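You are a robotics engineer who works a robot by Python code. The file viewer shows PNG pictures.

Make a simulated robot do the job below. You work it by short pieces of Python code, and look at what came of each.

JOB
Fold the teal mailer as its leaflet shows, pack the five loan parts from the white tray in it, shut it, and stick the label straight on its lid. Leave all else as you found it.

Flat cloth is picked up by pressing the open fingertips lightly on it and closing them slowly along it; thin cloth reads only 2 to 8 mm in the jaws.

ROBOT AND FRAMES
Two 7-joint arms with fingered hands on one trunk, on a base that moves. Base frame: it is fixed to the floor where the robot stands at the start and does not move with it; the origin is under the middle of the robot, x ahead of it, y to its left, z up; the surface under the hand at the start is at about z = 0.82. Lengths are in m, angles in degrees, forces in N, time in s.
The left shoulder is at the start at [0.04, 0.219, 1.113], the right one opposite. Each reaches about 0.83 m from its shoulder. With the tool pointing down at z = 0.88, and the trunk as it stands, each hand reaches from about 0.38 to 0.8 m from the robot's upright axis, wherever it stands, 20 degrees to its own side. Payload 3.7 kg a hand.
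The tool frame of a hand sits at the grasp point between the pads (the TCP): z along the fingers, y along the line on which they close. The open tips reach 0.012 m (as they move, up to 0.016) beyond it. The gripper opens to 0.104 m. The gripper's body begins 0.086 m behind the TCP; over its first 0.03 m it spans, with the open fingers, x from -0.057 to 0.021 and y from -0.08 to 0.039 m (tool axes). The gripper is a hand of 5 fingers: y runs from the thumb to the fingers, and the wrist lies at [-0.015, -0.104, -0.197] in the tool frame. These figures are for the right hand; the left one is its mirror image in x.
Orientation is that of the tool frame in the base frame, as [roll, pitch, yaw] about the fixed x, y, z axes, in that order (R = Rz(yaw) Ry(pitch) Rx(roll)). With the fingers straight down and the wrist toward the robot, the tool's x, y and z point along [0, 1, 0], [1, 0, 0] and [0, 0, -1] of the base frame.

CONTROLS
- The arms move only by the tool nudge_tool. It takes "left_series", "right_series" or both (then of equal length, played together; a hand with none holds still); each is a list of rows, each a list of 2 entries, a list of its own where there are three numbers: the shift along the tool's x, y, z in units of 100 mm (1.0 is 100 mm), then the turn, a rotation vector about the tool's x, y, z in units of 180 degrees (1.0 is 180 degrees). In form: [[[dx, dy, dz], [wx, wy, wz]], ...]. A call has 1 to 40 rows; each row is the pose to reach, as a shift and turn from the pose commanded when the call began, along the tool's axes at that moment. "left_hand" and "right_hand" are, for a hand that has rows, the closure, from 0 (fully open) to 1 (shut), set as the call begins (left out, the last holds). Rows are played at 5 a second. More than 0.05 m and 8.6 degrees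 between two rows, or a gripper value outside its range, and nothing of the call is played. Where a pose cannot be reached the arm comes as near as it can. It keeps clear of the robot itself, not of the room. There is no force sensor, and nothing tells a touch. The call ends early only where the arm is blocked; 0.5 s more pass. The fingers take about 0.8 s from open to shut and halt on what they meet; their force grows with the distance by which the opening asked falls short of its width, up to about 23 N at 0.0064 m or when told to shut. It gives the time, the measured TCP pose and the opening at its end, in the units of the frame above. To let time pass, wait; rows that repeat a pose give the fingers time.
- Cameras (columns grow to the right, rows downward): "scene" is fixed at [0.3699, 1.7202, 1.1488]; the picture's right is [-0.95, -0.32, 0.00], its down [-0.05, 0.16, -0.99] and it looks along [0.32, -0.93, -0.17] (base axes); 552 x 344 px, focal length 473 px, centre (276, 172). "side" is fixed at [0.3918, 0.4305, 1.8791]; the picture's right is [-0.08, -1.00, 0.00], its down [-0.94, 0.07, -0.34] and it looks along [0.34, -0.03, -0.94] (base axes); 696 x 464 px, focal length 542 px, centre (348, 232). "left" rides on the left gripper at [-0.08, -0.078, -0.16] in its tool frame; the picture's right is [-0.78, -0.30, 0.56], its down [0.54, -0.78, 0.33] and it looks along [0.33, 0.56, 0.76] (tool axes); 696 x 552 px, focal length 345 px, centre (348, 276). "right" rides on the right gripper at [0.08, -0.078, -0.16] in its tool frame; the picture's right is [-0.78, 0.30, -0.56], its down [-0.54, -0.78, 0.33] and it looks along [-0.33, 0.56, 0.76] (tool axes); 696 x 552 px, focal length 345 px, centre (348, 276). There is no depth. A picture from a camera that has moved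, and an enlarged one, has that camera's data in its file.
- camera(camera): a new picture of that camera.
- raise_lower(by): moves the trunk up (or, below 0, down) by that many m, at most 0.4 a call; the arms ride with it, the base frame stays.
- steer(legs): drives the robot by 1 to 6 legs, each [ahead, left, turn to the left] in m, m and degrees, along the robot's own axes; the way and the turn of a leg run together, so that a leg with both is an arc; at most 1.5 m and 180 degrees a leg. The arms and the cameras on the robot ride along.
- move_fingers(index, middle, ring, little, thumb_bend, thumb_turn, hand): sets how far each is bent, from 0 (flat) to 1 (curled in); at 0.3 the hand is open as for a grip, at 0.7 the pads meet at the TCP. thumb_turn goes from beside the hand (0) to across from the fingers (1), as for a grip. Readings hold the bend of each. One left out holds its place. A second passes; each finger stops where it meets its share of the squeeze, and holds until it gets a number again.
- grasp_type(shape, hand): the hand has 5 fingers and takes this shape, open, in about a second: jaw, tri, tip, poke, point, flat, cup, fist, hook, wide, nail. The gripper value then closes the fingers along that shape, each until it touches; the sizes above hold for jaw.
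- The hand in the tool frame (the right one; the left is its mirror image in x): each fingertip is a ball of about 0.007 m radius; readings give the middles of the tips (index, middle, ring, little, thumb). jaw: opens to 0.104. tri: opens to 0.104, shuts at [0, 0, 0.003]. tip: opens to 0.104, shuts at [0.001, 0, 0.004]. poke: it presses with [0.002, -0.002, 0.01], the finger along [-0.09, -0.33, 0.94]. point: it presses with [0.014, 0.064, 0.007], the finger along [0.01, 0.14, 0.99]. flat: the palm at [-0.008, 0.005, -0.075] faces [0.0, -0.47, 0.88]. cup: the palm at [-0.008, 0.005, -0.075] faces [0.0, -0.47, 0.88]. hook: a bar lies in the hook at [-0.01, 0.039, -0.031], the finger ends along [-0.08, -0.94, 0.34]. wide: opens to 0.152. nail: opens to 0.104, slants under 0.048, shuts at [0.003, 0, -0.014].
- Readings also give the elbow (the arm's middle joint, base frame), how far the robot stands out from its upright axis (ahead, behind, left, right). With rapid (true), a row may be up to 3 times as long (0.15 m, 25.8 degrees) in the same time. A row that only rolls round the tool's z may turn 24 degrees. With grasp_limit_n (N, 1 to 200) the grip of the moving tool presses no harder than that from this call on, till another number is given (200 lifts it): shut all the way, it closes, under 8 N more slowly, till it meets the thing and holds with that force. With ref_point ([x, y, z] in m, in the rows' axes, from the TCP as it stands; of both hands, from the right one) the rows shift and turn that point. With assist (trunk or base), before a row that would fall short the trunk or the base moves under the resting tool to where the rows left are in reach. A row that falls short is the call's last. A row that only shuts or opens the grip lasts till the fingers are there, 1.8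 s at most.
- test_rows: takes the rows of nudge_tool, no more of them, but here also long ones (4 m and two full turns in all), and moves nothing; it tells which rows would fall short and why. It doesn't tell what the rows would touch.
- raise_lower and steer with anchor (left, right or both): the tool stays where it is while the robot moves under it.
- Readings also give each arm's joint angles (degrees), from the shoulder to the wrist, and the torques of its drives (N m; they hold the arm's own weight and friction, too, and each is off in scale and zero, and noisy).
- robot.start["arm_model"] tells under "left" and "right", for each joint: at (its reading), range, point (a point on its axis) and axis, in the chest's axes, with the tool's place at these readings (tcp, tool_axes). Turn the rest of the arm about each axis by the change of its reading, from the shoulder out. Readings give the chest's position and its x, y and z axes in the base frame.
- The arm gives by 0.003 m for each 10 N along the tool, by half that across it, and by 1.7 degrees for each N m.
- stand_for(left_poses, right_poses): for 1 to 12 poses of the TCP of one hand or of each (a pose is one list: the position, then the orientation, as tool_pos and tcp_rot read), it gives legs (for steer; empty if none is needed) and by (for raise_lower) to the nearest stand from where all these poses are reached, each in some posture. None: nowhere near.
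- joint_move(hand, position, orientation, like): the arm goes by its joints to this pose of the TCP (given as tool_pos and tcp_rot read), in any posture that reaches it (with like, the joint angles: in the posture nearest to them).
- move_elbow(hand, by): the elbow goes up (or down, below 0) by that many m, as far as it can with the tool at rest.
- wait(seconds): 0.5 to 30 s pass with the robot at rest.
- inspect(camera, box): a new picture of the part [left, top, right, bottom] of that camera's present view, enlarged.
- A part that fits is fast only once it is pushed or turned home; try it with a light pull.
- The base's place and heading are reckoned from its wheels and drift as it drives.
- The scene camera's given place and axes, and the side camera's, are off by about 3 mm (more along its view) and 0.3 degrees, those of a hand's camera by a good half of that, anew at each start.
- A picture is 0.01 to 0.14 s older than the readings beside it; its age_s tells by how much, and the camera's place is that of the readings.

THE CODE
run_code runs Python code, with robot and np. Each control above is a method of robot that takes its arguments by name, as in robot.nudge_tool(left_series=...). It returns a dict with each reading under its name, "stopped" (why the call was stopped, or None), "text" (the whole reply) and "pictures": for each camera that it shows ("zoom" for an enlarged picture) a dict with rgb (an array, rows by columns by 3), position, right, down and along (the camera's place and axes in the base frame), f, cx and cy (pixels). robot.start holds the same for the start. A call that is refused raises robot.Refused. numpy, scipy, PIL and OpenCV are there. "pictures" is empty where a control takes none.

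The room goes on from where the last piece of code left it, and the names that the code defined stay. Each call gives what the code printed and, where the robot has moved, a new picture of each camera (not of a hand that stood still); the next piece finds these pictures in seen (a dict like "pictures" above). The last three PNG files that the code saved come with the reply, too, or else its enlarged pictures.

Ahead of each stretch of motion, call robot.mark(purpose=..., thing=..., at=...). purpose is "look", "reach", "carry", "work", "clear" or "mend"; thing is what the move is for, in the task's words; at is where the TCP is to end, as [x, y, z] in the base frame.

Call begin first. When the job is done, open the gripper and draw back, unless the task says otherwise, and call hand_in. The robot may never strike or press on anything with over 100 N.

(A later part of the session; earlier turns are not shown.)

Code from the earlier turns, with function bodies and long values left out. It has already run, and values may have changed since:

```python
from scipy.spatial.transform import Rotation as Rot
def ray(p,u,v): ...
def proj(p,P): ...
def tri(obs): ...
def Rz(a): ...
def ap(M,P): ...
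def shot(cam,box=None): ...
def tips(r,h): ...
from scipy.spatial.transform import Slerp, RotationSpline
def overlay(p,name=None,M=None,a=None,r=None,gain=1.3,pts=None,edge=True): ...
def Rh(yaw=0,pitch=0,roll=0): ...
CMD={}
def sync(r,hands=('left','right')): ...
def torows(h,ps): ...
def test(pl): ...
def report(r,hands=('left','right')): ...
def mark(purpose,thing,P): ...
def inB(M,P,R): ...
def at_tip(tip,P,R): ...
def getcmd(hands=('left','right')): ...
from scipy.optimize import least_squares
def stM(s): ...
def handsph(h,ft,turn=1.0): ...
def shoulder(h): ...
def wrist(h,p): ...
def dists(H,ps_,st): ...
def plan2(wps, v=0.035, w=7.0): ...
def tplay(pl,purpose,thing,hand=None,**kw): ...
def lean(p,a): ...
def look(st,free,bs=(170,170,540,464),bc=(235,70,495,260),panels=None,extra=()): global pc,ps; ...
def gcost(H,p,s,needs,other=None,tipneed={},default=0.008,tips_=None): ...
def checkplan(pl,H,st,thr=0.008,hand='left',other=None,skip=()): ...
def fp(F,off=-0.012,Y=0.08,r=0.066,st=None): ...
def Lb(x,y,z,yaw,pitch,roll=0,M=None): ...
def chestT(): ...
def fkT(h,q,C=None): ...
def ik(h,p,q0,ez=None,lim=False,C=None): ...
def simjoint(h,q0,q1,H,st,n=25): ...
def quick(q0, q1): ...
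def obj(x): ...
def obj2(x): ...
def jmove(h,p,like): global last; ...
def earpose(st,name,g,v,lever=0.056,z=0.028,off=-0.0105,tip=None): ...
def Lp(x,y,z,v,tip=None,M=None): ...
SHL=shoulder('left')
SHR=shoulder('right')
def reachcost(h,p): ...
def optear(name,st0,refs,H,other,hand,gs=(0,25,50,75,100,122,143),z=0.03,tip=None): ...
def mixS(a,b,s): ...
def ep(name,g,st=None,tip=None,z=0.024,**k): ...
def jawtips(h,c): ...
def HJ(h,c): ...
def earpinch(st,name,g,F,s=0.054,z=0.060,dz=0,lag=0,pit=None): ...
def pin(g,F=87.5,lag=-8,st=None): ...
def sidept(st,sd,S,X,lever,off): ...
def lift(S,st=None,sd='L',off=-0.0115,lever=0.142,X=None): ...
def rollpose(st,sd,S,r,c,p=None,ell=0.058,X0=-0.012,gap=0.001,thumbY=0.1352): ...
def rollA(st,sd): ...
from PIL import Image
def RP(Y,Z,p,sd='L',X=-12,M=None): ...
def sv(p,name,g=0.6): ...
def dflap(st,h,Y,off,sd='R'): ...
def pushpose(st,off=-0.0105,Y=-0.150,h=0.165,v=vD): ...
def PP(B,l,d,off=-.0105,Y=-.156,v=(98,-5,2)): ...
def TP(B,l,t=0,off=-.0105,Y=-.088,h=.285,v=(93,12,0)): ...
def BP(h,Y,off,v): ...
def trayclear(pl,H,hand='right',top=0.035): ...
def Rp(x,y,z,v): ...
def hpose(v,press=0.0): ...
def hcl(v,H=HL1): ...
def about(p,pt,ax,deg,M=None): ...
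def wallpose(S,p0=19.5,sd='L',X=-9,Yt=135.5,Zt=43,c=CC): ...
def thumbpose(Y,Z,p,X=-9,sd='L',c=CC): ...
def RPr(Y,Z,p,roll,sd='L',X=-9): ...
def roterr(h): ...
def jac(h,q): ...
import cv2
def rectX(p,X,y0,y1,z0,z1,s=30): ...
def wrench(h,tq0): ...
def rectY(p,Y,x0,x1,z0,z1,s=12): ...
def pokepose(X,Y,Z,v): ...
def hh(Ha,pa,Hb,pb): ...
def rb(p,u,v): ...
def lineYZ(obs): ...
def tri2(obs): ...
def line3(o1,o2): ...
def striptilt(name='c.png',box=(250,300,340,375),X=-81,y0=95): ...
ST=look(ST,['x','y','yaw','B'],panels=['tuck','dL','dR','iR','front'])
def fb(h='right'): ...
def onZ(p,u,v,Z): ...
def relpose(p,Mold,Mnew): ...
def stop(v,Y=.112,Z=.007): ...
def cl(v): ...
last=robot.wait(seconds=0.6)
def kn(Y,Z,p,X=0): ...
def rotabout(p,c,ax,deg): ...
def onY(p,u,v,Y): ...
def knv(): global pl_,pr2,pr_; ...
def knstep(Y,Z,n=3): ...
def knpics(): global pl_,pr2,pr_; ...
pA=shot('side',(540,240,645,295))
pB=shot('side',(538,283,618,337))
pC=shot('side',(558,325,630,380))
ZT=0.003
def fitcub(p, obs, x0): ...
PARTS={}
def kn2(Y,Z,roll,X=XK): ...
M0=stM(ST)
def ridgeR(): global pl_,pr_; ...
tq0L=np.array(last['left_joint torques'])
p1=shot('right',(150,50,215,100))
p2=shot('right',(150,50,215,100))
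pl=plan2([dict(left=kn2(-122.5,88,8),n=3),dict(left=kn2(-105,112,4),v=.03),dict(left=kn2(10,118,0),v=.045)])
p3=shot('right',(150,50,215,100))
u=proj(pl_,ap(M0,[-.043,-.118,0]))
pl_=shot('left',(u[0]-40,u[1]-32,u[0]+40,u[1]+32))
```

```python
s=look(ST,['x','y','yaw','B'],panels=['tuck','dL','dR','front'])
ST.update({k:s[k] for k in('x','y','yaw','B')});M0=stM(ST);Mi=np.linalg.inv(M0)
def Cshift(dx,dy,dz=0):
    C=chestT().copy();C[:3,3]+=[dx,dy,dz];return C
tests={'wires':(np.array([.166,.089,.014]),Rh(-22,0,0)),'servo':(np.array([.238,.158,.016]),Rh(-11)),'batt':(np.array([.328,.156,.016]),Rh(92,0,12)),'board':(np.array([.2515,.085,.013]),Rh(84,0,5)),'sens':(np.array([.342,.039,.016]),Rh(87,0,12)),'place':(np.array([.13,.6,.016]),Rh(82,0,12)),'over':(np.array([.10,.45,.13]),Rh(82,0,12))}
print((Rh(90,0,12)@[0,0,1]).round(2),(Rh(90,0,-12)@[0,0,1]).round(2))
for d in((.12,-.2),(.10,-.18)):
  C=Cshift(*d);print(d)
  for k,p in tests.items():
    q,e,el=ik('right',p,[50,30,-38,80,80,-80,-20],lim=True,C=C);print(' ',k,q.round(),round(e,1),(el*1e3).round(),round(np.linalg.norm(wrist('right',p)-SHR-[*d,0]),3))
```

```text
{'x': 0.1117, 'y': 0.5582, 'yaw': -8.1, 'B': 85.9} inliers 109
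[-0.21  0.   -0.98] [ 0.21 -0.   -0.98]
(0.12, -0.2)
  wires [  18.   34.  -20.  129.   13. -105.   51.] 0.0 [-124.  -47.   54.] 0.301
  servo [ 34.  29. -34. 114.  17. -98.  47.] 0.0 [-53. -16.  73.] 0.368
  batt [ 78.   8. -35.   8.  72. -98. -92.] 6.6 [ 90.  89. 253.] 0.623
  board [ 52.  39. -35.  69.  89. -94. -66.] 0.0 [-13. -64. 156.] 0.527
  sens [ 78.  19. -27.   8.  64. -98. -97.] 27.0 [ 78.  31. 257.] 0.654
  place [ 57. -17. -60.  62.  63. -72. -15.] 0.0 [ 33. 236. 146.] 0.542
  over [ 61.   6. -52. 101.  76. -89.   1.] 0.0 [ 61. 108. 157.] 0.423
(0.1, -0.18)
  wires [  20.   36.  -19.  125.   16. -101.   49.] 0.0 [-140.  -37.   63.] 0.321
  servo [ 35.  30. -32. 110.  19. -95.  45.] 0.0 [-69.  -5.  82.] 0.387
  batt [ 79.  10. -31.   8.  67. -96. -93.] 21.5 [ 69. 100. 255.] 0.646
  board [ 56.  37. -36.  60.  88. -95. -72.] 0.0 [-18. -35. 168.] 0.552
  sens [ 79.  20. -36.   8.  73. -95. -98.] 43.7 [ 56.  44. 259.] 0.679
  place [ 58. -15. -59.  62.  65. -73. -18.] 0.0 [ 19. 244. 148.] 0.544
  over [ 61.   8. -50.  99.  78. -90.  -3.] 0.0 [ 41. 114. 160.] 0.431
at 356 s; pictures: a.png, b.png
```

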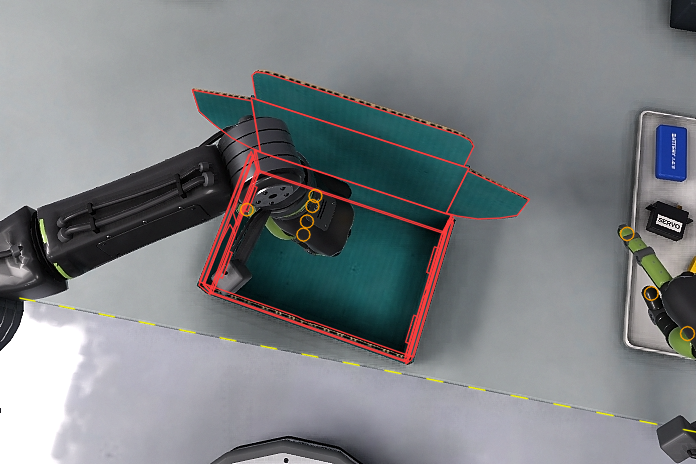

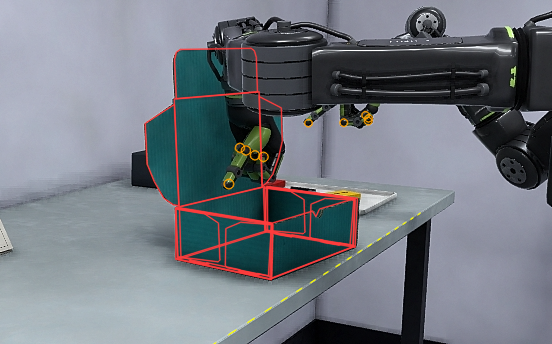

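```python
tests.update(batt=(np.array([.328,.156,.016]),Rh(92,0,-13)),board=(np.array([.2515,.085,.013]),Rh(84,0,-5)),sens=(np.array([.342,.039,.016]),Rh(87,0,-13)),place=(np.array([.15,.6,.016]),Rh(82,0,-12)),over=(np.array([.10,.45,.13]),Rh(82,0,-12)),
 label=(np.array([.495,.10,.075]),Rh(0,55,0)),label2=(np.array([.495,.10,.075]),Rh(0,80,0)))
for d in((.12,-.2),(.13,-.16),(.14,-.2)):
  C=Cshift(*d);print(d)
  for k,p in tests.items():
    q,e,el=ik('right',p,[50,30,-38,80,80,-80,-20],lim=True,C=C);print(' ',k,q.round(),round(e,1),(el*1e3).round(),round(np.linalg.norm(wrist('right',p)-SHR-[*d,0]),3))
pl_=shot('left',(490,60,696,260));sv(pl_,'a.png',.6)
ps=shot('side',(545,115,650,205));sv(ps,'b.png',.55)
pc=shot('scene',(280,140,330,180));sv(pc,'c.png',.5)
```

```text
(0.12, -0.2)
  wires [  18.   34.  -20.  129.   13. -105.   51.] 0.0 [-124.  -47.   54.] 0.301
  servo [ 34.  29. -34. 114.  17. -98.  47.] 0.0 [-53. -16.  73.] 0.368
  batt [ 57.  29. -40.  65.  82. -82. -78.] 0.0 [ 22. -19. 159.] 0.539
  board [ 46.  43. -33.  81.  87. -85. -66.] 0.0 [-41. -84. 147.] 0.493
  sens [ 60.  35. -35.  50.  84. -85. -91.] 0.0 [ 15. -47. 180.] 0.572
  place [ 56. -15. -68.  75.  41. -69.  -9.] 0.0 [ 31. 227. 137.] 0.507
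  over [ 61.   5. -58. 115.  54. -92.   3.] 0.0 [ 60. 111. 156.] 0.362
  label [ 37.   1.   7.  65.  31. -12. -34.] 0.0 [-15. 120.  60.] 0.536
  label2 [ 45.  17. -40.  41.  53.  43. -15.] 0.0 [ 5. 46. 94.] 0.585
(0.13, -0.16)
  wires [  11.   36.  -10.  130.   16. -102.   44.] 0.0 [-144.  -17.   50.] 0.296
  servo [ 29.  34. -28. 116.  20. -96.  45.] 0.0 [-66.  -3.  75.] 0.357
  batt [ 55.  34. -37.  66.  84. -84. -81.] 0.0 [ 18.  -0. 158.] 0.537
  board [ 44.  47. -30.  79.  89. -87. -71.] 0.0 [-46. -60. 152.] 0.498
  sens [ 60.  38. -34.  47.  85. -87. -95.] 0.0 [ 18. -20. 186.] 0.577
  place [ 53.  -9. -67.  87.  40. -73.  -8.] 0.0 [ 41. 230. 119.] 0.471
  over [ 59.  12. -55. 123.  57. -93.   3.] 0.0 [ 62. 116. 149.] 0.331
  label [ 36.   8.   4.  67.  37. -13. -33.] 0.0 [-14. 123.  57.] 0.532
  label2 [ 43.  22. -40.  43.  52.  42. -11.] 0.0 [ 4. 60. 94.] 0.581
(0.14, -0.2)
  wires [  14.   34.  -18.  133.   12. -107.   50.] 0.0 [-120.  -45.   47.] 0.282
  servo [  31.   29.  -33.  118.   16. -100.   48.] 0.0 [-45. -19.  67.] 0.349
  batt [ 54.  32. -39.  72.  82. -81. -75.] 0.0 [ 27. -33. 150.] 0.52
  board [ 43.  46. -32.  86.  88. -84. -64.] 0.0 [-37. -95. 145.] 0.475
  sens [ 56.  38. -34.  59.  85. -85. -87.] 0.0 [ 16. -63. 169.] 0.553
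  place [ 54. -15. -69.  80.  39. -71.  -6.] 0.0 [ 47. 226. 130.] 0.494
  over [ 60.   5. -58. 119.  53. -93.   6.] 0.0 [ 78. 115. 152.] 0.347
  label [ 33.  -0.   8.  72.  28. -15. -32.] 0.0 [-12. 125.  47.] 0.518
  label2 [ 39.  19. -36.  51.  53.  39. -20.] 0.0 [ 2. 35. 75.] 0.568
at 356 s; pictures: a.png, b.png, c.png
```

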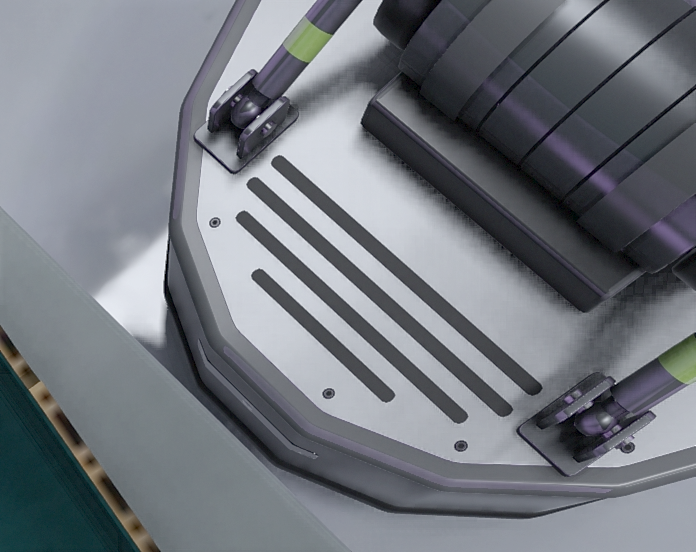

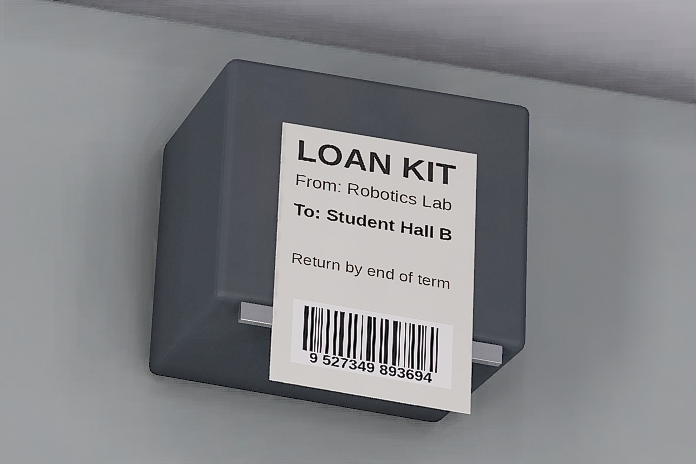

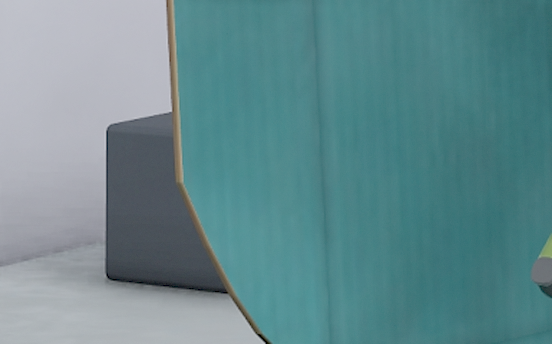

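```python
LH=(np.array([-0.10,0.98,0.19]),Rh(-30,0))
c=CMD['left']
pl=plan2([dict(left=(c[0]+[-0.015,0.03,0.05],Rh(-85,-12))),dict(left=(np.array([0.0,0.80,0.19]),Rh(-55,0)),v=.045),dict(left=LH,v=.045)])
checkplan(pl,HJ('left',.3),ST,0.015,'left')
r=tplay(pl,'clear','teal mailer','left',lh=0.3)
mark('reach','loan parts in the white tray',CMD['right'][0]+[.13,-.17,0])
hd=np.radians(last['robot x, y, heading'][2]+15.03)
dx,dy=.13*np.cos(hd)-.17*np.sin(hd),-.13*np.sin(hd)-.17*np.cos(hd)
C0=chestT();last=robot.steer(legs=[[float(dx),float(dy),0]]);print(last['stopped'],last['robot x, y, heading'],last['clock'])
last=robot.grasp_type(shape='tri',hand='right');print(last['right_fingertips'],last['right_bend'],last['right_finger_gap'])
sync(last);getcmd();report(last);C1=chestT();print(C1[:3,3]-C0[:3,3])
SHR=SHR+C1[:3,3]-C0[:3,3];SHL=SHL+C1[:3,3]-C0[:3,3];print(SHL,SHR)
```

```text
left rows 14
left TCP [-100.6  978.9  188.5] err [-0.6 -1.1 -1.5] rot err 0.2 gap 0.0738 q [86.8, 117.7, -69.2, 122.4, 115.8, -70.0, -24.1] elbow [-467. 1062.  312.]
None [0.1596, 0.3515, -15.9] 361.5
[[0.0089, 0.0601, 0.0021], [-0.0097, 0.0569, 0.0038], [-0.0244, -0.0094, -0.0534], [-0.0354, -0.0085, -0.0602], [0.0009, -0.0547, 0.0032]] [0.3, 0.32, 0.94, 0.95, 0.35, 0.98] 0.0948
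left aim-record [-0.6  1.  -0. ] 0.06 deg res 0.0011
right aim-record [ 0.1 -2.   0.6] 0.28 deg res 0.0052
left TCP [ 29.5 806.4 188.7] err [ 0.6 -1.   0. ] rot err 0.1 gap 0.0738 q [86.8, 117.7, -69.2, 122.4, 115.7, -70.0, -24.0] elbow [-337.  889.  312.]
right TCP [215.9  30.3 150.5] err [0. 0. 0.] rot err 0.0 gap 0.0948 q [38.1, 41.5, 4.3, 107.1, -120.5, 106.6, 172.4] elbow [-57. -55. 121.]
[ 0.1278 -0.1722 -0.0005]
[-0.213   0.5945  0.2945] [-0.2173  0.1563  0.2939]
at 363 s; pictures: scene, right, left, side
```

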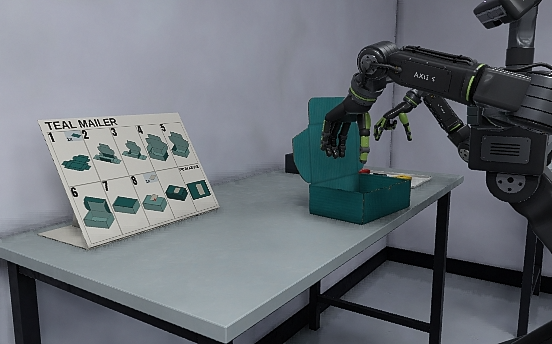

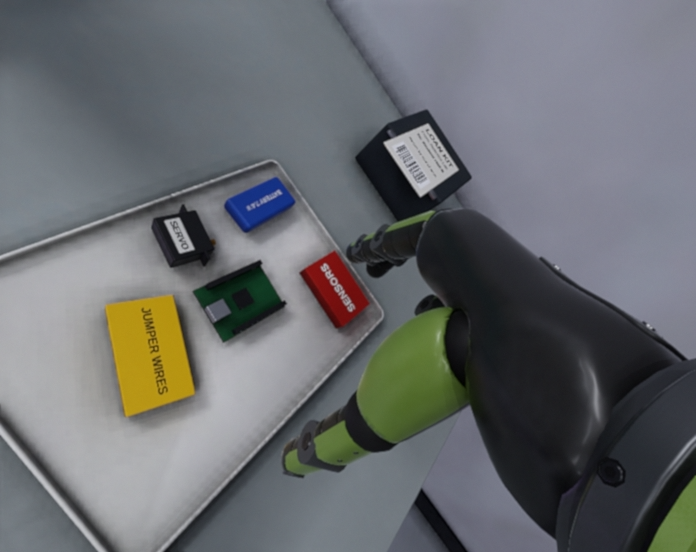

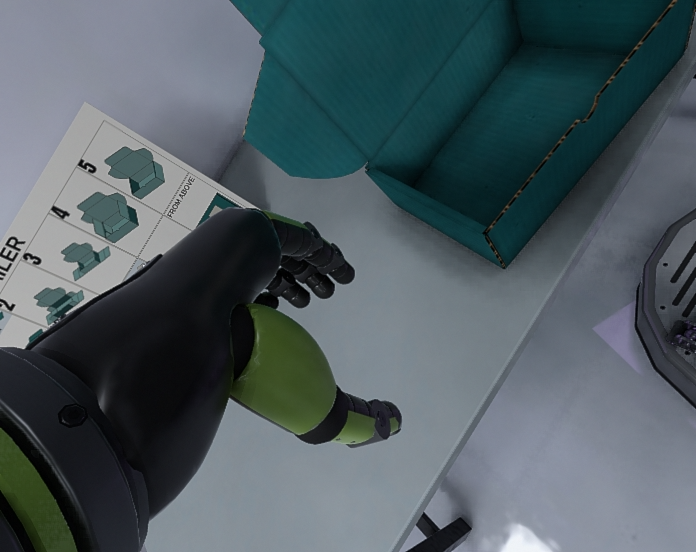

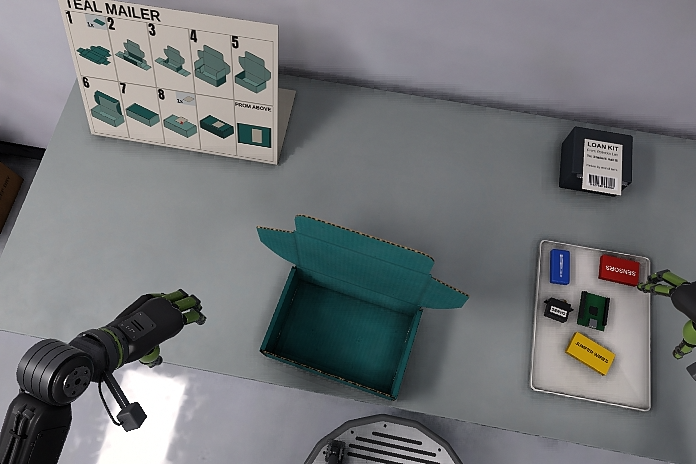

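```python
rA=shot('right',(215,150,395,335));sv(rA,'a.png',.7)
rB=shot('right',(95,195,300,425));sv(rB,'b.png',.55)
rC=shot('right',(345,100,480,225));sv(rC,'c.png',.55)
```

```text
at 363 s; pictures: a.png, b.png, c.png
```

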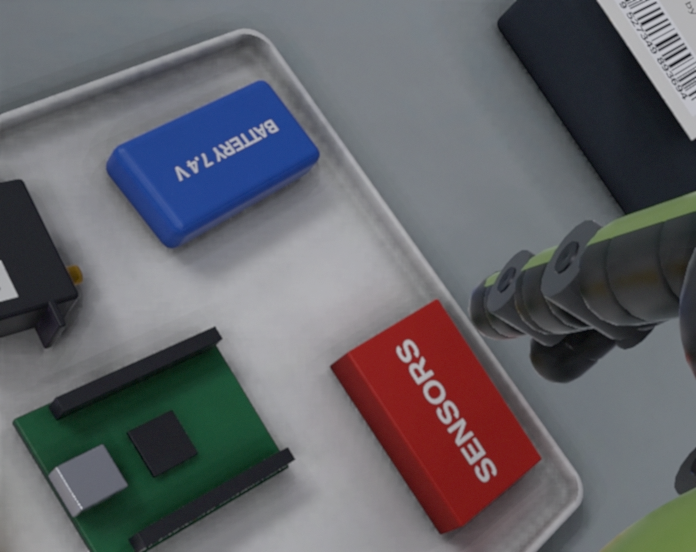

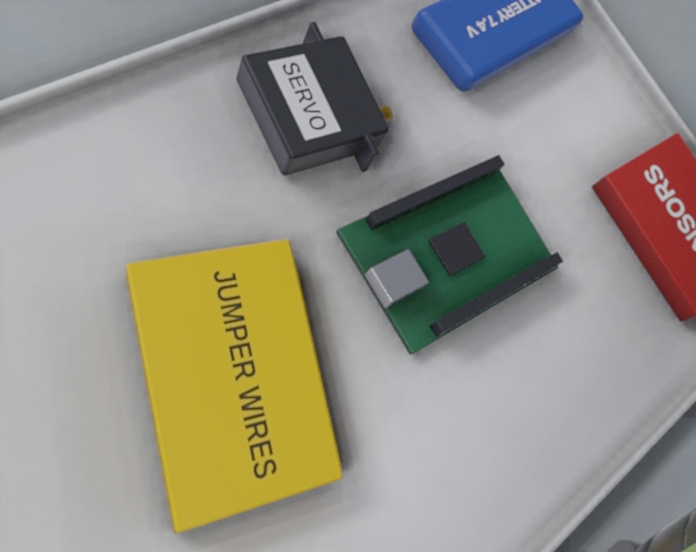

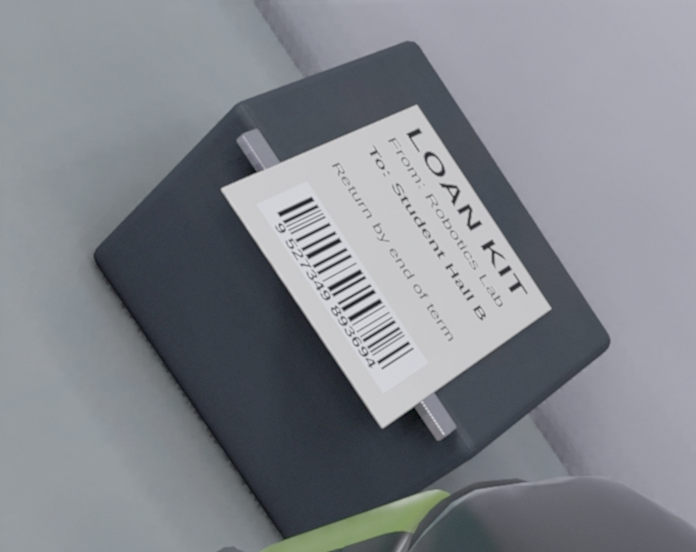

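```python
pD=shot('side',(545,115,650,205))
pairs=[('wires BL',(pC,204,56),(rB,290,240)),('wires BR',(pC,531,251),(rB,342,477)),('wires FR',(pC,450,422),(rB,174,532)),('wires FL',(pC,121,223),(rB,127,263)),
('sens BL',(pA,420,146),(rA,437,299)),('sens BR',(pA,660,199),(rA,541,458)),('sens FR',(pA,650,348),(rA,457,531)),('sens FL',(pA,407,293),(rA,349,353)),('sens FL0',(pA,386,306),(rA,331,367)),
('batt BL',(pA,84,108),(rA,264,78)),('batt BR',(pA,197,123),(rA,322,153)),('batt FR',(pA,195,335),(rA,181,236)),
('servo BL',(pB,118,123),(rB,344,36)),('servo BR',(pB,289,184),(rB,389,130)),('servo FR',(pB,251,329),(rB,290,159)),('servo FL',(pB,79,264),(rB,243,54)),
('pcb FL',(pB,341,348),(rB,337,231)),('pcb FR',(pB,574,412),(rB,412,351)),('hdrL B',(pB,404,69),(rB,499,155)),('hdrR B',(pB,624,129),(rB,563,260)),
('lab BL',(pD,283,122),(rC,417,105)),('lab BR',(pD,477,154),(rC,552,308)),('lab FR',(pD,471,414),(rC,383,428)),('lab FL',(pD,270,380),(rC,221,188)),
('bar FL',(pD,241,320),(rC,240,137)),('bar FR',(pD,502,365),(rC,446,437)),('disp foot FL',(pD,149,372),(rC,93,257)),('disp top BL',(pD,233,59),(rC,412,39)),('disp top FL',(pD,218,296),(rC,240,103))]
def solve(off,pr=False):
    out=[];X={}
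    for n,a,b in pairs:
        q=dict(b[0]);q['position']=b[0]['position']+off
        o1,d1=ray(*a);o2,d2=ray(q,*b[1:]);nn=np.cross(d1,d2);out.append((o2-o1)@nn/np.linalg.norm(nn)*1e3);X[n]=tri([a,(q,*b[1:])])[0]
        if pr: print(n,(X[n]*1e3).round(1),round(out[-1],1))
    return np.array(out),X
solve(np.zeros(3),True)
rr=least_squares(lambda o:np.r_[solve(o/1e3)[0],(solve(o/1e3)[1]['disp foot FL'][2])*1e3,o*.15],np.zeros(3));print(rr.x);e,XX=solve(rr.x/1e3,True)
```

```text
wires BL [199.  119.4  18.2] -4.6
wires BR [167.6  47.3  22.8] -4.8
wires FR [126.3  64.9  26.4] -4.7
wires FL [157.3 136.7  21.3] -4.4
sens BL [366.7  74.4  16.1] -4.1
sens BR [364.4   1.7  14. ] -3.9
sens FR [318.1   1.9   8.1] -5.2
sens FL [319.2  76.6  16.2] -3.8
sens FL0 [319.   76.6   2.1] -3.5
batt BL [358.4 176.2  18.9] -4.4
batt BR [360.  142.3  19.1] -4.4
batt FR [292.9 138.9  17. ] -5.7
servo BL [255.9 173.9  23.2] -4.4
servo BR [248.4 135.4  23.5] -5.3
servo FR [213.5 142.   24. ] -5.5
servo FL [221.3 180.8  24.8] -4.5
pcb FL [217.3 115.7   7.3] -5.4
pcb FR [211.5  65.4  11.5] -5.3
hdrL B [283.1 108.2  15.8] -4.4
hdrR B [278.2  58.8  16.4] -4.6
lab BL [589.  144.1  76.3] -2.7
lab BR [589.5  67.3  75.7] -2.2
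lab FR [475.   67.5  74.6] -2.8
lab FL [473.9 144.7  76.1] -3.4
bar FL [498.6 156.2  74.3] -3.6
bar FR [498.9  55.3  73.9] -1.9
disp foot FL [508.7 165.2   0.8] -3.0
disp top BL [615.  164.8  74.7] -3.6
disp top FL [507.5 165.2  74.5] -2.8
[ 5.4495 -2.3888 -1.6787]
wires BL [202.5 117.5  14.4] 0.4
wires BR [171.4  44.4  16.6] 0.1
wires FR [130.   61.7  17.7] -0.3
wires FL [160.8 134.8  16.1] 0.4
sens BL [367.9  73.1  17. ] -0.2
sens BR [364.1   1.8  17.4] -0.7
sens FR [318.1   2.2  12. ] -1.5
sens FL [320.8  75.3  16.8] 0.5
sens FL0 [320.8  75.3   2.6] 0.9
batt BL [361.  174.3  17.6] 0.1
batt BR [362.2 140.6  18.4] -0.1
batt FR [295.7 137.1  15.5] -1.0
servo BL [259.1 172.1  20.7] 0.5
servo BR [251.6 133.6  21.3] -0.4
servo FR [216.9 140.2  20.7] -0.5
servo FL [224.7 179.1  21.5] 0.4
pcb FL [220.6 113.8   4.1] -0.4
pcb FR [214.7  63.4   8.6] -0.3
hdrL B [285.7 106.5  14.9] 0.3
hdrR B [280.   57.5  16.9] -0.1
lab BL [590.7 142.3  75.4] 0.3
lab BR [590.4  65.9  75.4] 0.2
lab FR [475.8  66.2  74.9] 0.0
lab FL [475.6 142.9  75.4] 0.0
bar FL [500.3 154.3  73.4] -0.1
bar FR [499.5  54.1  74.3] 0.7
disp foot FL [510.6 163.4   0.1] 0.8
disp top BL [616.9 163.   73.6] -0.6
disp top FL [509.3 163.4  73.6] 0.6
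at 363 s; pictures: 1063_zoom.png
```

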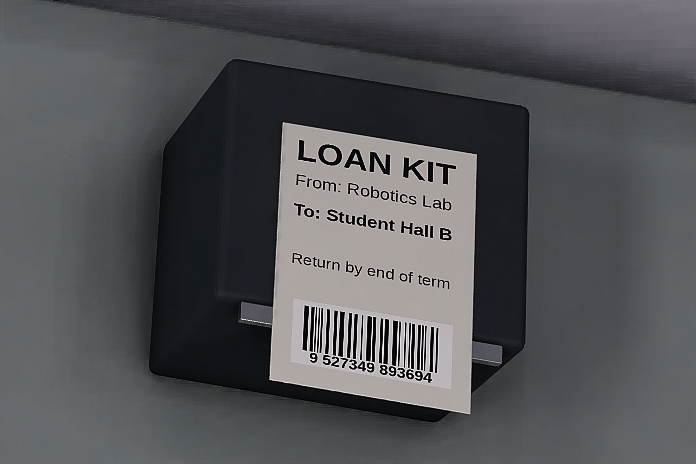

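```python
def tipov(p,name,g=.5):
    im=((p['rgb']/255.)**g*255).astype(np.uint8).copy()
    for h in('left','right'):
        for q,rad in zip(tips(last,h),[.007]*4+[.008]):
            u=proj(p,q);d=(q-p['position'])@p['along'];cv2.circle(im,(int(round(u[0])),int(round(u[1]))),int(round(p['f']*rad/d)),(255,120,0),1)
    Image.fromarray(im).save(name)
tipov(shot('side',(625,265,696,365)),'a.png');tipov(shot('side',(120,280,220,375)),'b.png')
pl_=shot('left',(230,0,696,280));overlay(pl_,'c.png',M0,dict(ST,rL=180,rR=180,SL=90))
```

```text
at 363 s; pictures: a.png, b.png, c.png
```

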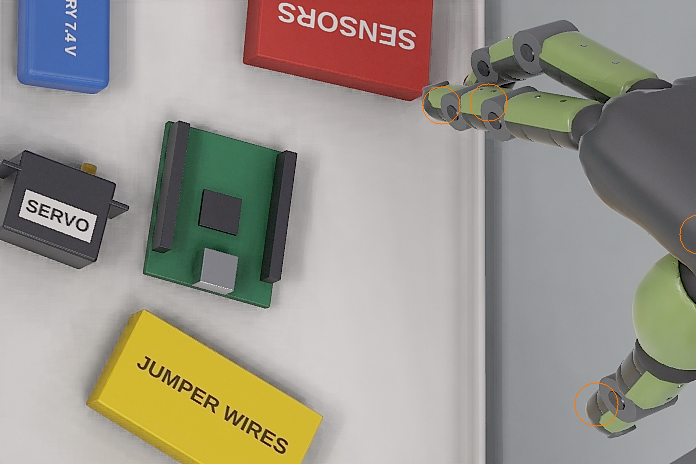

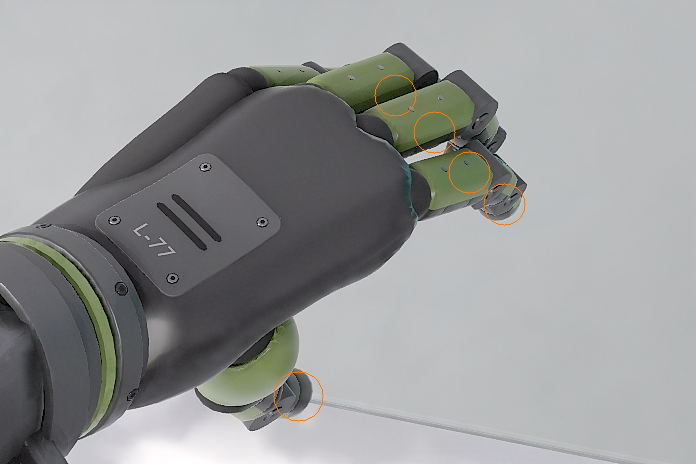

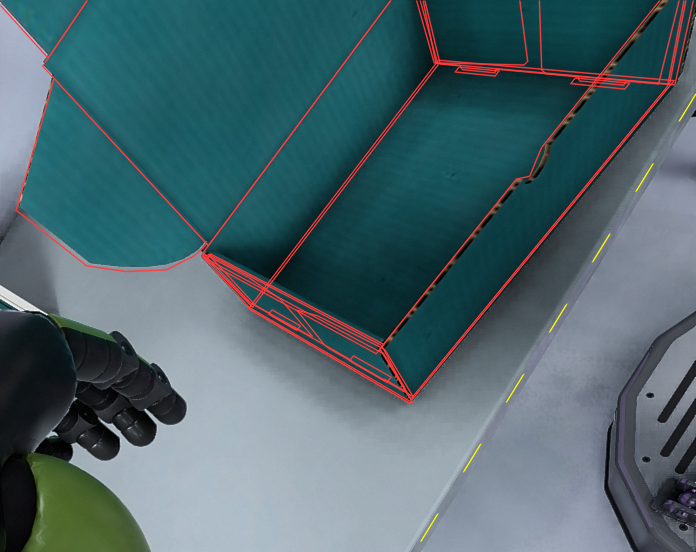

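```python
def tritips(g):
    y=g/2+.007
    return np.array([[.008,y,.003],[-.0095,y,.004],[-.024,-.0094,-.0534],[-.0354,-.0085,-.060],[.001,-y-.001,.003]])
def HT(g): return handsph('right',tritips(g))
ST.update(SL=90,SR=90,rL=180,rR=180,eFL=90,eBL=90,eFR=90,eBR=90,F=90)
def placepose(X,Y,Z,yaw=90,roll=0,pitch=0): return inB(M0,np.array([X,Y,Z])/1e3,Rh(yaw,pitch,roll))
for nm,(X,Y,Z,g) in dict(wires=(28,45,13,.053),battery=(26,45,28,.042),board=(32,-45,11,.060),sensors=(-33,-25,14,.080),servo=(-31,-25,28,.044)).items():
    for roll in(0,-6,-12):
        D=dists(HT(g),placepose(X,Y,Z,90,roll),ST);print(nm,roll,{k:round(D[k].min()*1e3) for k in('front','back','lid','tuck','iL','iR','dR')})
```

```text
wires 0 {'front': 83, 'back': 5, 'lid': -2, 'tuck': 7, 'iL': 8, 'iR': 85, 'dR': 22}
wires -6 {'front': 71, 'back': 13, 'lid': 12, 'tuck': 25, 'iL': 8, 'iR': 86, 'dR': 38}
wires -12 {'front': 59, 'back': 19, 'lid': 20, 'tuck': 46, 'iL': 8, 'iR': 85, 'dR': 55}
battery 0 {'front': 89, 'back': 10, 'lid': 1, 'tuck': 3, 'iL': 11, 'iR': 96, 'dR': 24}
battery -6 {'front': 83, 'back': 16, 'lid': 15, 'tuck': 24, 'iL': 11, 'iR': 96, 'dR': 40}
battery -12 {'front': 74, 'back': 22, 'lid': 22, 'tuck': 44, 'iL': 11, 'iR': 95, 'dR': 57}
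board 0 {'front': 82, 'back': 1, 'lid': -1, 'tuck': 16, 'iL': 96, 'iR': 16, 'dR': -6}
board -6 {'front': 69, 'back': 8, 'lid': 8, 'tuck': 32, 'iL': 96, 'iR': 16, 'dR': 14}
board -12 {'front': 57, 'back': 15, 'lid': 16, 'tuck': 50, 'iL': 96, 'iR': 16, 'dR': 33}
sensors 0 {'front': 30, 'back': 65, 'lid': 60, 'tuck': 66, 'iL': 73, 'iR': 32, 'dR': 59}
sensors -6 {'front': 23, 'back': 73, 'lid': 73, 'tuck': 85, 'iL': 73, 'iR': 32, 'dR': 79}
sensors -12 {'front': 15, 'back': 80, 'lid': 81, 'tuck': 106, 'iL': 73, 'iR': 32, 'dR': 100}
servo 0 {'front': 32, 'back': 66, 'lid': 59, 'tuck': 61, 'iL': 80, 'iR': 39, 'dR': 58}
servo -6 {'front': 26, 'back': 73, 'lid': 72, 'tuck': 82, 'iL': 80, 'iR': 39, 'dR': 78}
servo -12 {'front': 20, 'back': 79, 'lid': 79, 'tuck': 102, 'iL': 80, 'iR': 39, 'dR': 99}
at 363 s; pictures: none, as the robot has not moved
```

```python
def pickpose(name,yaw,roll,z,dx=0,dy=0,pitch=0):
    v=PARTS[name];R=Rh(yaw,pitch,roll);return at_tip(np.array([0,0,.0035]),np.array([v[0]+dx,v[1]+dy,z]),R)
gw=pickpose('wires',-22.4,-8,.0115)
pre=(gw[0]+[0,0,.085],gw[1])
q0=np.array(last['right_joint angles']);q1,e,el=ik('right',pre,[20,40,-25,120,20,-100,45],lim=True);print(q1.round(),e,el)
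H=HT(.095)
for u in np.linspace(0,1,9):
    P,R,pts=fkT('right',q0+(q1-q0)*u);W=H[1]@R.T+P;print((P*1e3).round(),round((W[:,2]-H[2]).min()*1e3),(W[:,0].max()*1e3).round(),(W[:,1].max()*1e3).round(),(pts[3]*1e3).round())
t=test(plan2([dict(right=pre),dict(right=gw)]))
```

```text
[  48.   52.  -39.  130.   37. -115.   65.] 0.0002590068812697147 [-0.0586 -0.086   0.1681]
[213.  28. 151.] 140 275.0 68.0 [-59. -56. 122.]
[250. 132. 222.] 186 289.0 176.0 [-58. -60. 128.]
[240. 212. 320.] 266 259.0 249.0 [-57. -64. 134.]
[225. 232. 415.] 291 232.0 251.0 [-56. -67. 140.]
[242. 201. 467.] 285 250.0 212.0 [-56. -71. 146.]
[289. 157. 442.] 277 306.0 181.0 [-56. -75. 151.]
[320. 128. 338.] 267 348.0 188.0 [-57. -79. 157.]
[281. 113. 200.] 165 327.0 205.0 [-57. -82. 163.]
[166.  90. 100.] 89 223.0 219.0 [-59. -86. 168.]
right hand would fall short: row 2, 3, 4, 5, 6, 7, 8, 9, 10, 11 (row 2: joint 6, 7 at its end (1 is at the shoulder); short by 0.013 m and 5.0 degrees; another posture of the arm reaches the last pose; with assist the robot looks for a place from which the rows are in reach)
right fingertips at the last pose, as now bent (base frame): [[0.543, -0.069, 0.831], [0.533, -0.084, 0.832], [0.475, -0.05, 0.893], [0.469, -0.057, 0.9], [0.444, -0.004, 0.834]]
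at 363 s; pictures: scene, side
```

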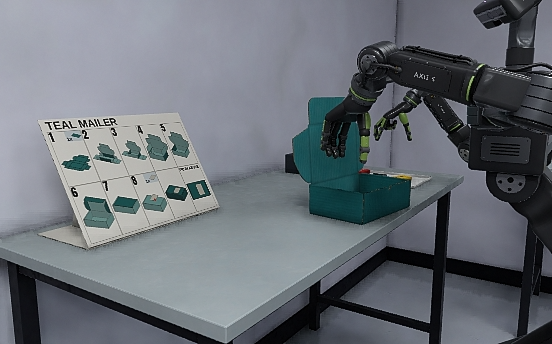

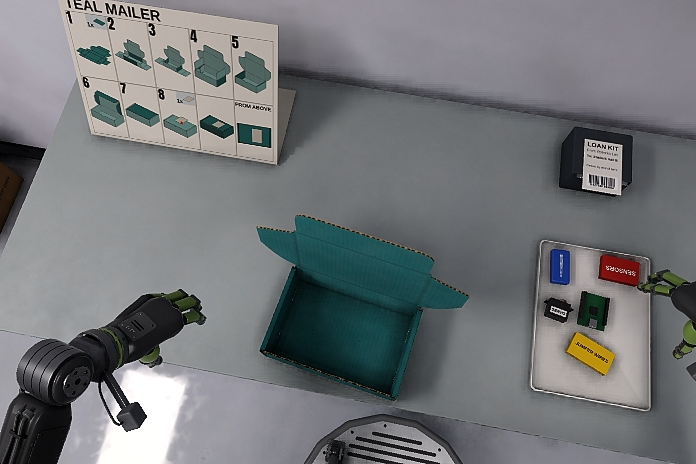

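```python
PK_={'wires':pickpose('wires',67.6,-8,.0115),'servo':pickpose('servo',79.2,-8,.0155,dx=-.004,dy=.001),'battery':pickpose('battery',92.4,-12,.0135),'board':pickpose('board',84.4,-7,.0105,dx=.003,dy=-.001),'sensors':pickpose('sensors',87.2,-13,.013)}
PLC={'wires':(-33,-35,0),'servo':(-30,47,0),'battery':(30,44,0),'board':(32,-45,0),'sensors':(-33,-35,.014)}
def placeof(nm,dz=.001):
    g=PK_[nm];yaw=dict(wires=67.6,servo=79.2,battery=92.4,board=84.4,sensors=87.2)[nm];X,Y,Z=PLC[nm];v=PARTS[nm]
    Rr=Rz(ST['yaw']+90-yaw);c=np.array([v[0],v[1],ZT]);t=ap(M0,[X/1e3,Y/1e3,Z+dz])
    return (t+Rr@(g[0]-c),Rr@g[1])
def upz(p,dz): return (p[0]+[0,0,dz],p[1])
for nm in PK_:
    g=PK_[nm];p=placeof(nm);mid=(np.array([.10,.36,.135]),p[1])
    pl=plan2([dict(right=upz(g,.07)),dict(right=g),dict(right=upz(g,.07)),dict(right=mid),dict(right=upz(p,.105)),dict(right=p)])
    print(nm,end=' ');t=robot.test_rows(right_series=torows('right',[upz(g,.07),g,upz(g,.07),mid,upz(p,.105),p,upz(p,.105),mid]));print(t['text'].split('\n')[0])
```

```text
wires every row is in reach
servo right hand would fall short: row 5, 6, 7, 8 (row 5: the arm would meet the robot's body; short by 0.053 m and 0.0 degrees; another posture of the arm reaches the last pose; with assist the robot looks for a place from which the rows are in reach)
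battery every row is in reach
board every row is in reach
sensors every row is in reach
at 363 s; pictures: scene, side
```

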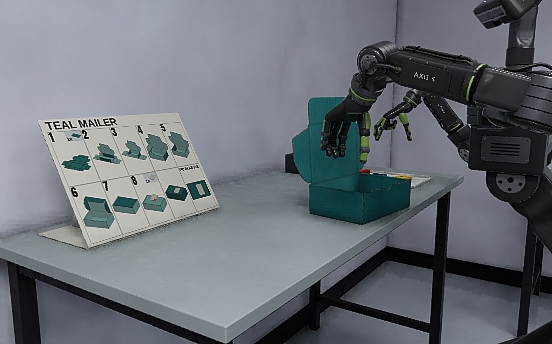

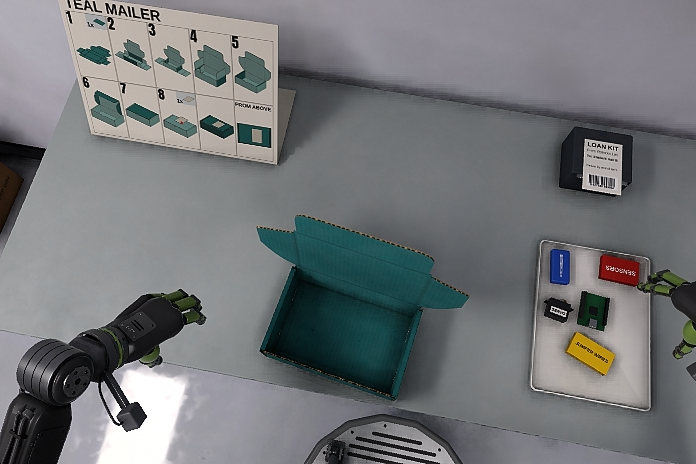

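```python
def tr(ps_):
    t=robot.test_rows(right_series=torows('right',ps_));return t['text'].split('\n')[0][:150]
for roll in(-8,0,5):
  for XY in((-30,47),(-30,40),(-22,47)):
    PK_['servo']=pickpose('servo',79.2,roll,.0155,dx=-.004,dy=.001);PLC['servo']=(*XY,0)
    g=PK_['servo'];p=placeof('servo');mid=(np.array([.11,.36,.135]),p[1])
    print(roll,XY,tr([upz(g,.07),g,upz(g,.07),mid,upz(p,.09),p,upz(p,.09),mid]))
```

```text
-8 (-30, 47) right hand would fall short: row 5, 6, 7, 8 (row 5: the arm would meet the robot's body; short by 0.044 m and 0.0 degrees; another posture of the arm 
-8 (-30, 40) right hand would fall short: row 5, 6, 7 (row 5: the arm would meet the robot's body; short by 0.038 m and 0.0 degrees; another posture of the arm rea
-8 (-22, 47) right hand would fall short: row 5, 6, 7 (row 5: the arm would meet the robot's body; short by 0.035 m and 0.0 degrees; another posture of the arm rea
0 (-30, 47) right hand would fall short: row 5, 6, 7, 8 (row 5: the arm would meet the robot's body; short by 0.054 m and 0.0 degrees; another posture of the arm 
0 (-30, 40) right hand would fall short: row 5, 6, 7, 8 (row 5: the arm would meet the robot's body; short by 0.046 m and 0.0 degrees; another posture of the arm 
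0 (-22, 47) right hand would fall short: row 5, 6, 7, 8 (row 5: the arm would meet the robot's body; short by 0.042 m and 0.0 degrees; another posture of the arm 
5 (-30, 47) right hand would fall short: row 5, 6, 7, 8 (row 5: the arm would meet the robot's body; short by 0.06 m and 0.0 degrees; another posture of the arm r
5 (-30, 40) right hand would fall short: row 5, 6, 7, 8 (row 5: the arm would meet the robot's body; short by 0.055 m and 0.0 degrees; another posture of the arm 
5 (-22, 47) right hand would fall short: row 5, 6, 7, 8 (row 5: the arm would meet the robot's body; short by 0.048 m and 0.0 degrees; another posture of the arm
at 363 s; pictures: scene, side
```

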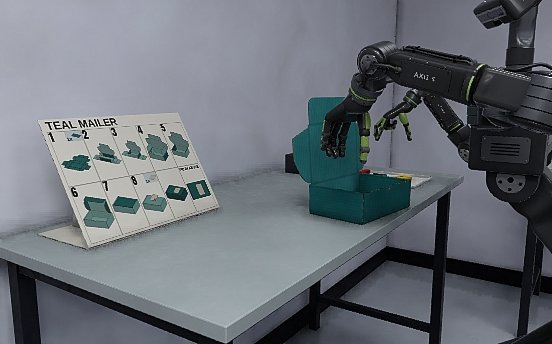

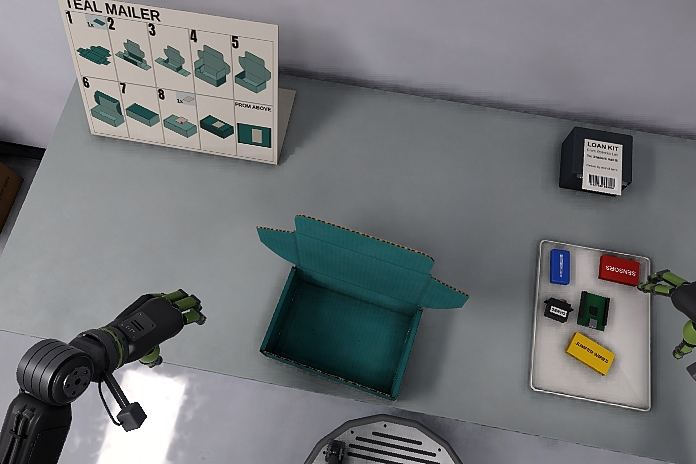

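```python
import inspect as _i
p=shot('side');sv(p,'a.png',0.8)
p2=shot('side',(480,200,696,400));sv(p2,'b.png',0.8)
p3=shot('right');sv(p3,'c.png',0.8)
print(PK_); print(ZT)
```

```text
{'wires': (array([0.1658, 0.0896, 0.015 ]), array([[-0.9155,  0.3811,  0.1287],
       [ 0.3774,  0.9245, -0.053 ],
       [-0.1392,  0.    , -0.9903]])), 'servo': (array([0.2344, 0.1571, 0.019 ]), array([[-0.9785,  0.1874, -0.0856],
       [ 0.1867,  0.9823,  0.0163],
       [ 0.0872,  0.    , -0.9962]])), 'battery': (array([0.327 , 0.1561, 0.0169]), array([[-0.9773, -0.0419,  0.2077],
       [-0.041 ,  0.9991,  0.0087],
       [-0.2079,  0.    , -0.9781]])), 'board': (array([0.2541, 0.0837, 0.014 ]), array([[-0.9878,  0.0976,  0.1213],
       [ 0.0969,  0.9952, -0.0119],
       [-0.1219,  0.    , -0.9925]])), 'sensors': (array([0.3415, 0.0386, 0.0164]), array([[-0.9732,  0.0488,  0.2247],
       [ 0.0476,  0.9988, -0.011 ],
       [-0.225 ,  0.    , -0.9744]]))}
0.003
at 363 s; pictures: a.png, b.png, c.png
```

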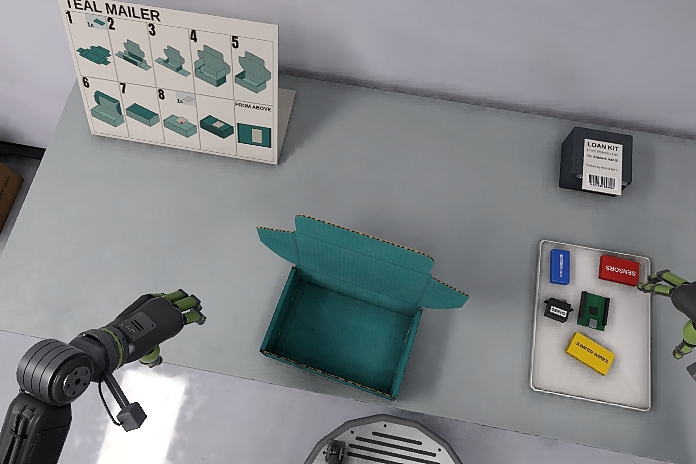

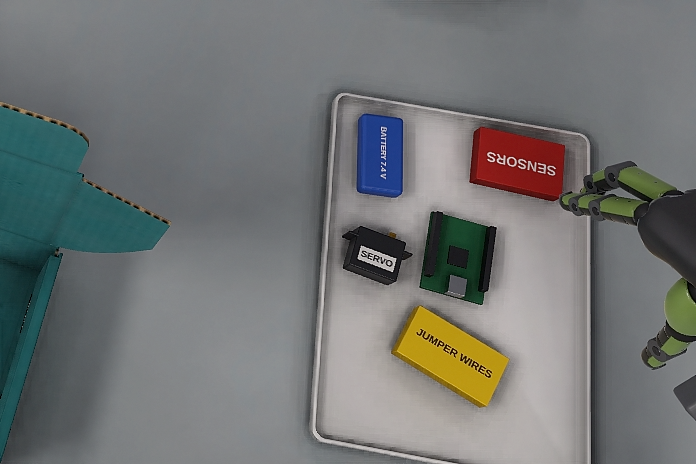

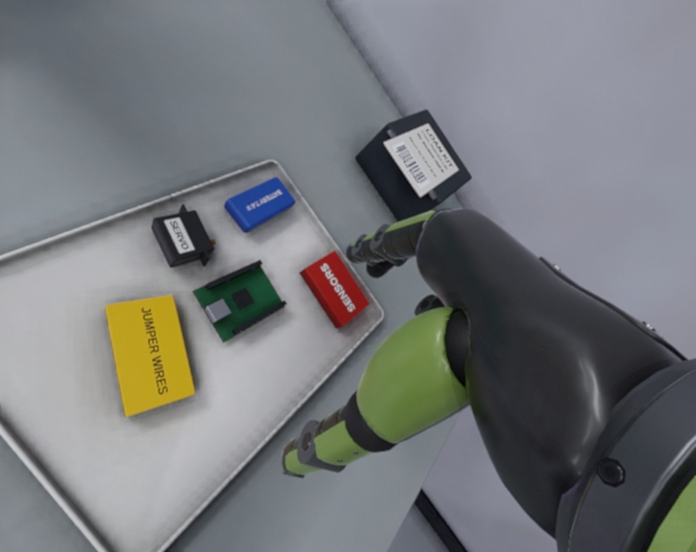

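```python
PK_['servo']=pickpose('servo',79.2,-8,.0155,dx=-.004,dy=.001)
PLC={'wires':(-33,-35,0),'servo':(-31,-35,.0135),'board':(32,-45,0),'sensors':(32,40,0),'battery':(30,40,.0143)}
```

```text
at 363 s; pictures: none, as the robot has not moved
```

```python
WID=dict(wires=.080,servo=.0395,board=.0524,sensors=.072,battery=.0337)
OPN=dict(wires=.094,servo=.052,board=.063,sensors=.082,battery=.047)
clo=lambda g: float(np.clip(1-g/.105,0,1))
def midpose(a,b,z=0.135):
    R=Slerp([0,1],Rot.from_matrix([a[1],b[1]]))(0.6).as_matrix()
    return (np.array([0.10+0.25*max(0,min(a[0][0],b[0][0])-0.08)+0.15*(max(a[0][0],b[0][0])-0.166),0.36,z]),R)
def setz(p,z): return (np.array([p[0][0],p[0][1],z]),p[1])
def carrywps(nm):
    g=PK_[nm];pl_=placeof(nm)
    return [dict(right=upz(g,.025),v=.02),dict(right=upz(g,.07),v=.04),dict(right=midpose(g,pl_),v=.045),dict(right=setz(pl_,.118),v=.045),dict(right=upz(pl_,.03),v=.03),dict(right=pl_,v=.014)]
sav=dict(CMD)
for nm in ['wires','servo','board','sensors','battery']:
    CMD['right']=PK_[nm]
    pl=plan2(carrywps(nm))
    print(nm,(midpose(PK_[nm],placeof(nm))[0]*1e3).round(),len(pl['right']))
    checkplan(pl,HT(WID[nm]+.008),ST,0.010,'right',skip=('table','F','floor'))
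    CMD.update(sav)
    print('   ',tr([upz(PK_[nm],.05),PK_[nm]]+pl['right'][::2]+[pl['right'][-1]]))
```

```text
wires [100. 360. 135.] 22
right rows 22
    every row is in reach
servo [110. 360. 135.] 20
right rows 20
    every row is in reach
board [128. 360. 135.] 22
right (11, [('dR', 'lit1', 7.2)])
right (18, [('lid', 'lit1', 8.6)])
right (19, [('back', 'lit1', 8.5), ('lid', 'lit1', 7.6)])
right (20, [('back', 'lit1', 7.5), ('lid', 'lit1', 6.9)])
right (21, [('back', 'lit1', 7.1), ('lid', 'lit1', 6.6)])
right rows 22
    every row is in reach
sensors [143. 360. 135.] 27
right (12, [('dR', 'mid3', 4.7)])
right (13, [('dR', 'lit1', -3.5)])
right (14, [('dR', 'lit1', 1.5)])
right (15, [('lid', 'lit1', 6.8)])
right (23, [('stL', 'mid1', 9.7), ('iL', 'mid1', 8.7)])
right (24, [('iL', 'mid1', 7.8)])
right (25, [('iL', 'mid1', 7.8)])
right (26, [('iL', 'mid1', 7.8)])
right rows 27
    every row is in reach
battery [141. 360. 135.] 24
right (9, [('dR', 'mid2', 2.1)])
right (10, [('dR', 'lit1', -2.2)])
right (11, [('dR', 'lit1', 1.8)])
right (12, [('lid', 'lit1', 7.6), ('dR', 'lit1', 6.4)])
right rows 24
    every row is in reach
at 363 s; pictures: scene, side
```

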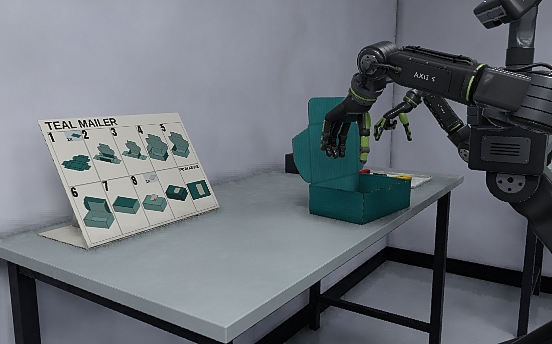

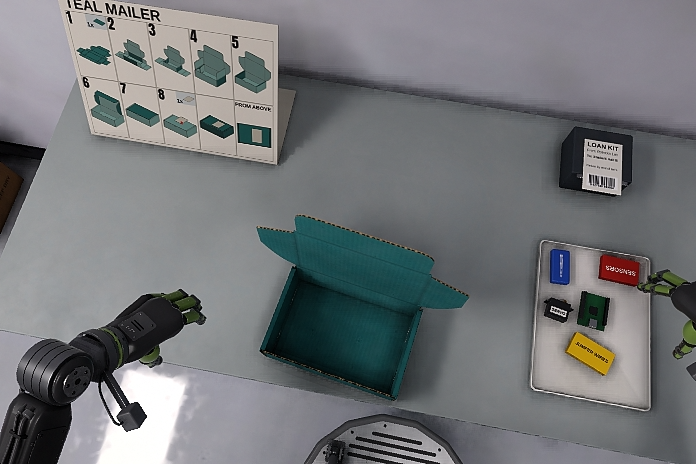

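```python
def midpose(a,b,z=0.135):
    R=Slerp([0,1],Rot.from_matrix([a[1],b[1]]))(0.6).as_matrix()
    return (np.array([0.098,0.36,z]),R)
PLC.update(board=(29,-45,0),sensors=(30,37,0),battery=(29,37,.0143))
for nm in ['wires','servo','board','sensors','battery']:
    CMD['right']=PK_[nm]
    pl=plan2(carrywps(nm))
    print(nm,len(pl['right']))
    checkplan(pl,HT(WID[nm]+.008),ST,0.009,'right',skip=('table','F','floor'))
    CMD.update(sav)
    print('   ',tr([upz(PK_[nm],.05),PK_[nm]]+pl['right']))
print(CMD['right'])
```

```text
wires 22
right rows 22
    right hand would fall short: row 14 (row 14: joint 6, 7 at its end (1 is at the shoulder); short by 0.021 m and 0.0 degrees; another posture of the ar
servo 21
right rows 21
    every row is in reach
board 23
right rows 23
    every row is in reach
sensors 28
right rows 28
    every row is in reach
battery 25
right rows 25
    every row is in reach
(array([0.2159, 0.0303, 0.1505]), array([[-0.4216,  0.9068, -0.0023],
       [ 0.9068,  0.4216,  0.0008],
       [ 0.0017, -0.0017, -1.    ]]))
at 363 s; pictures: scene, side
```

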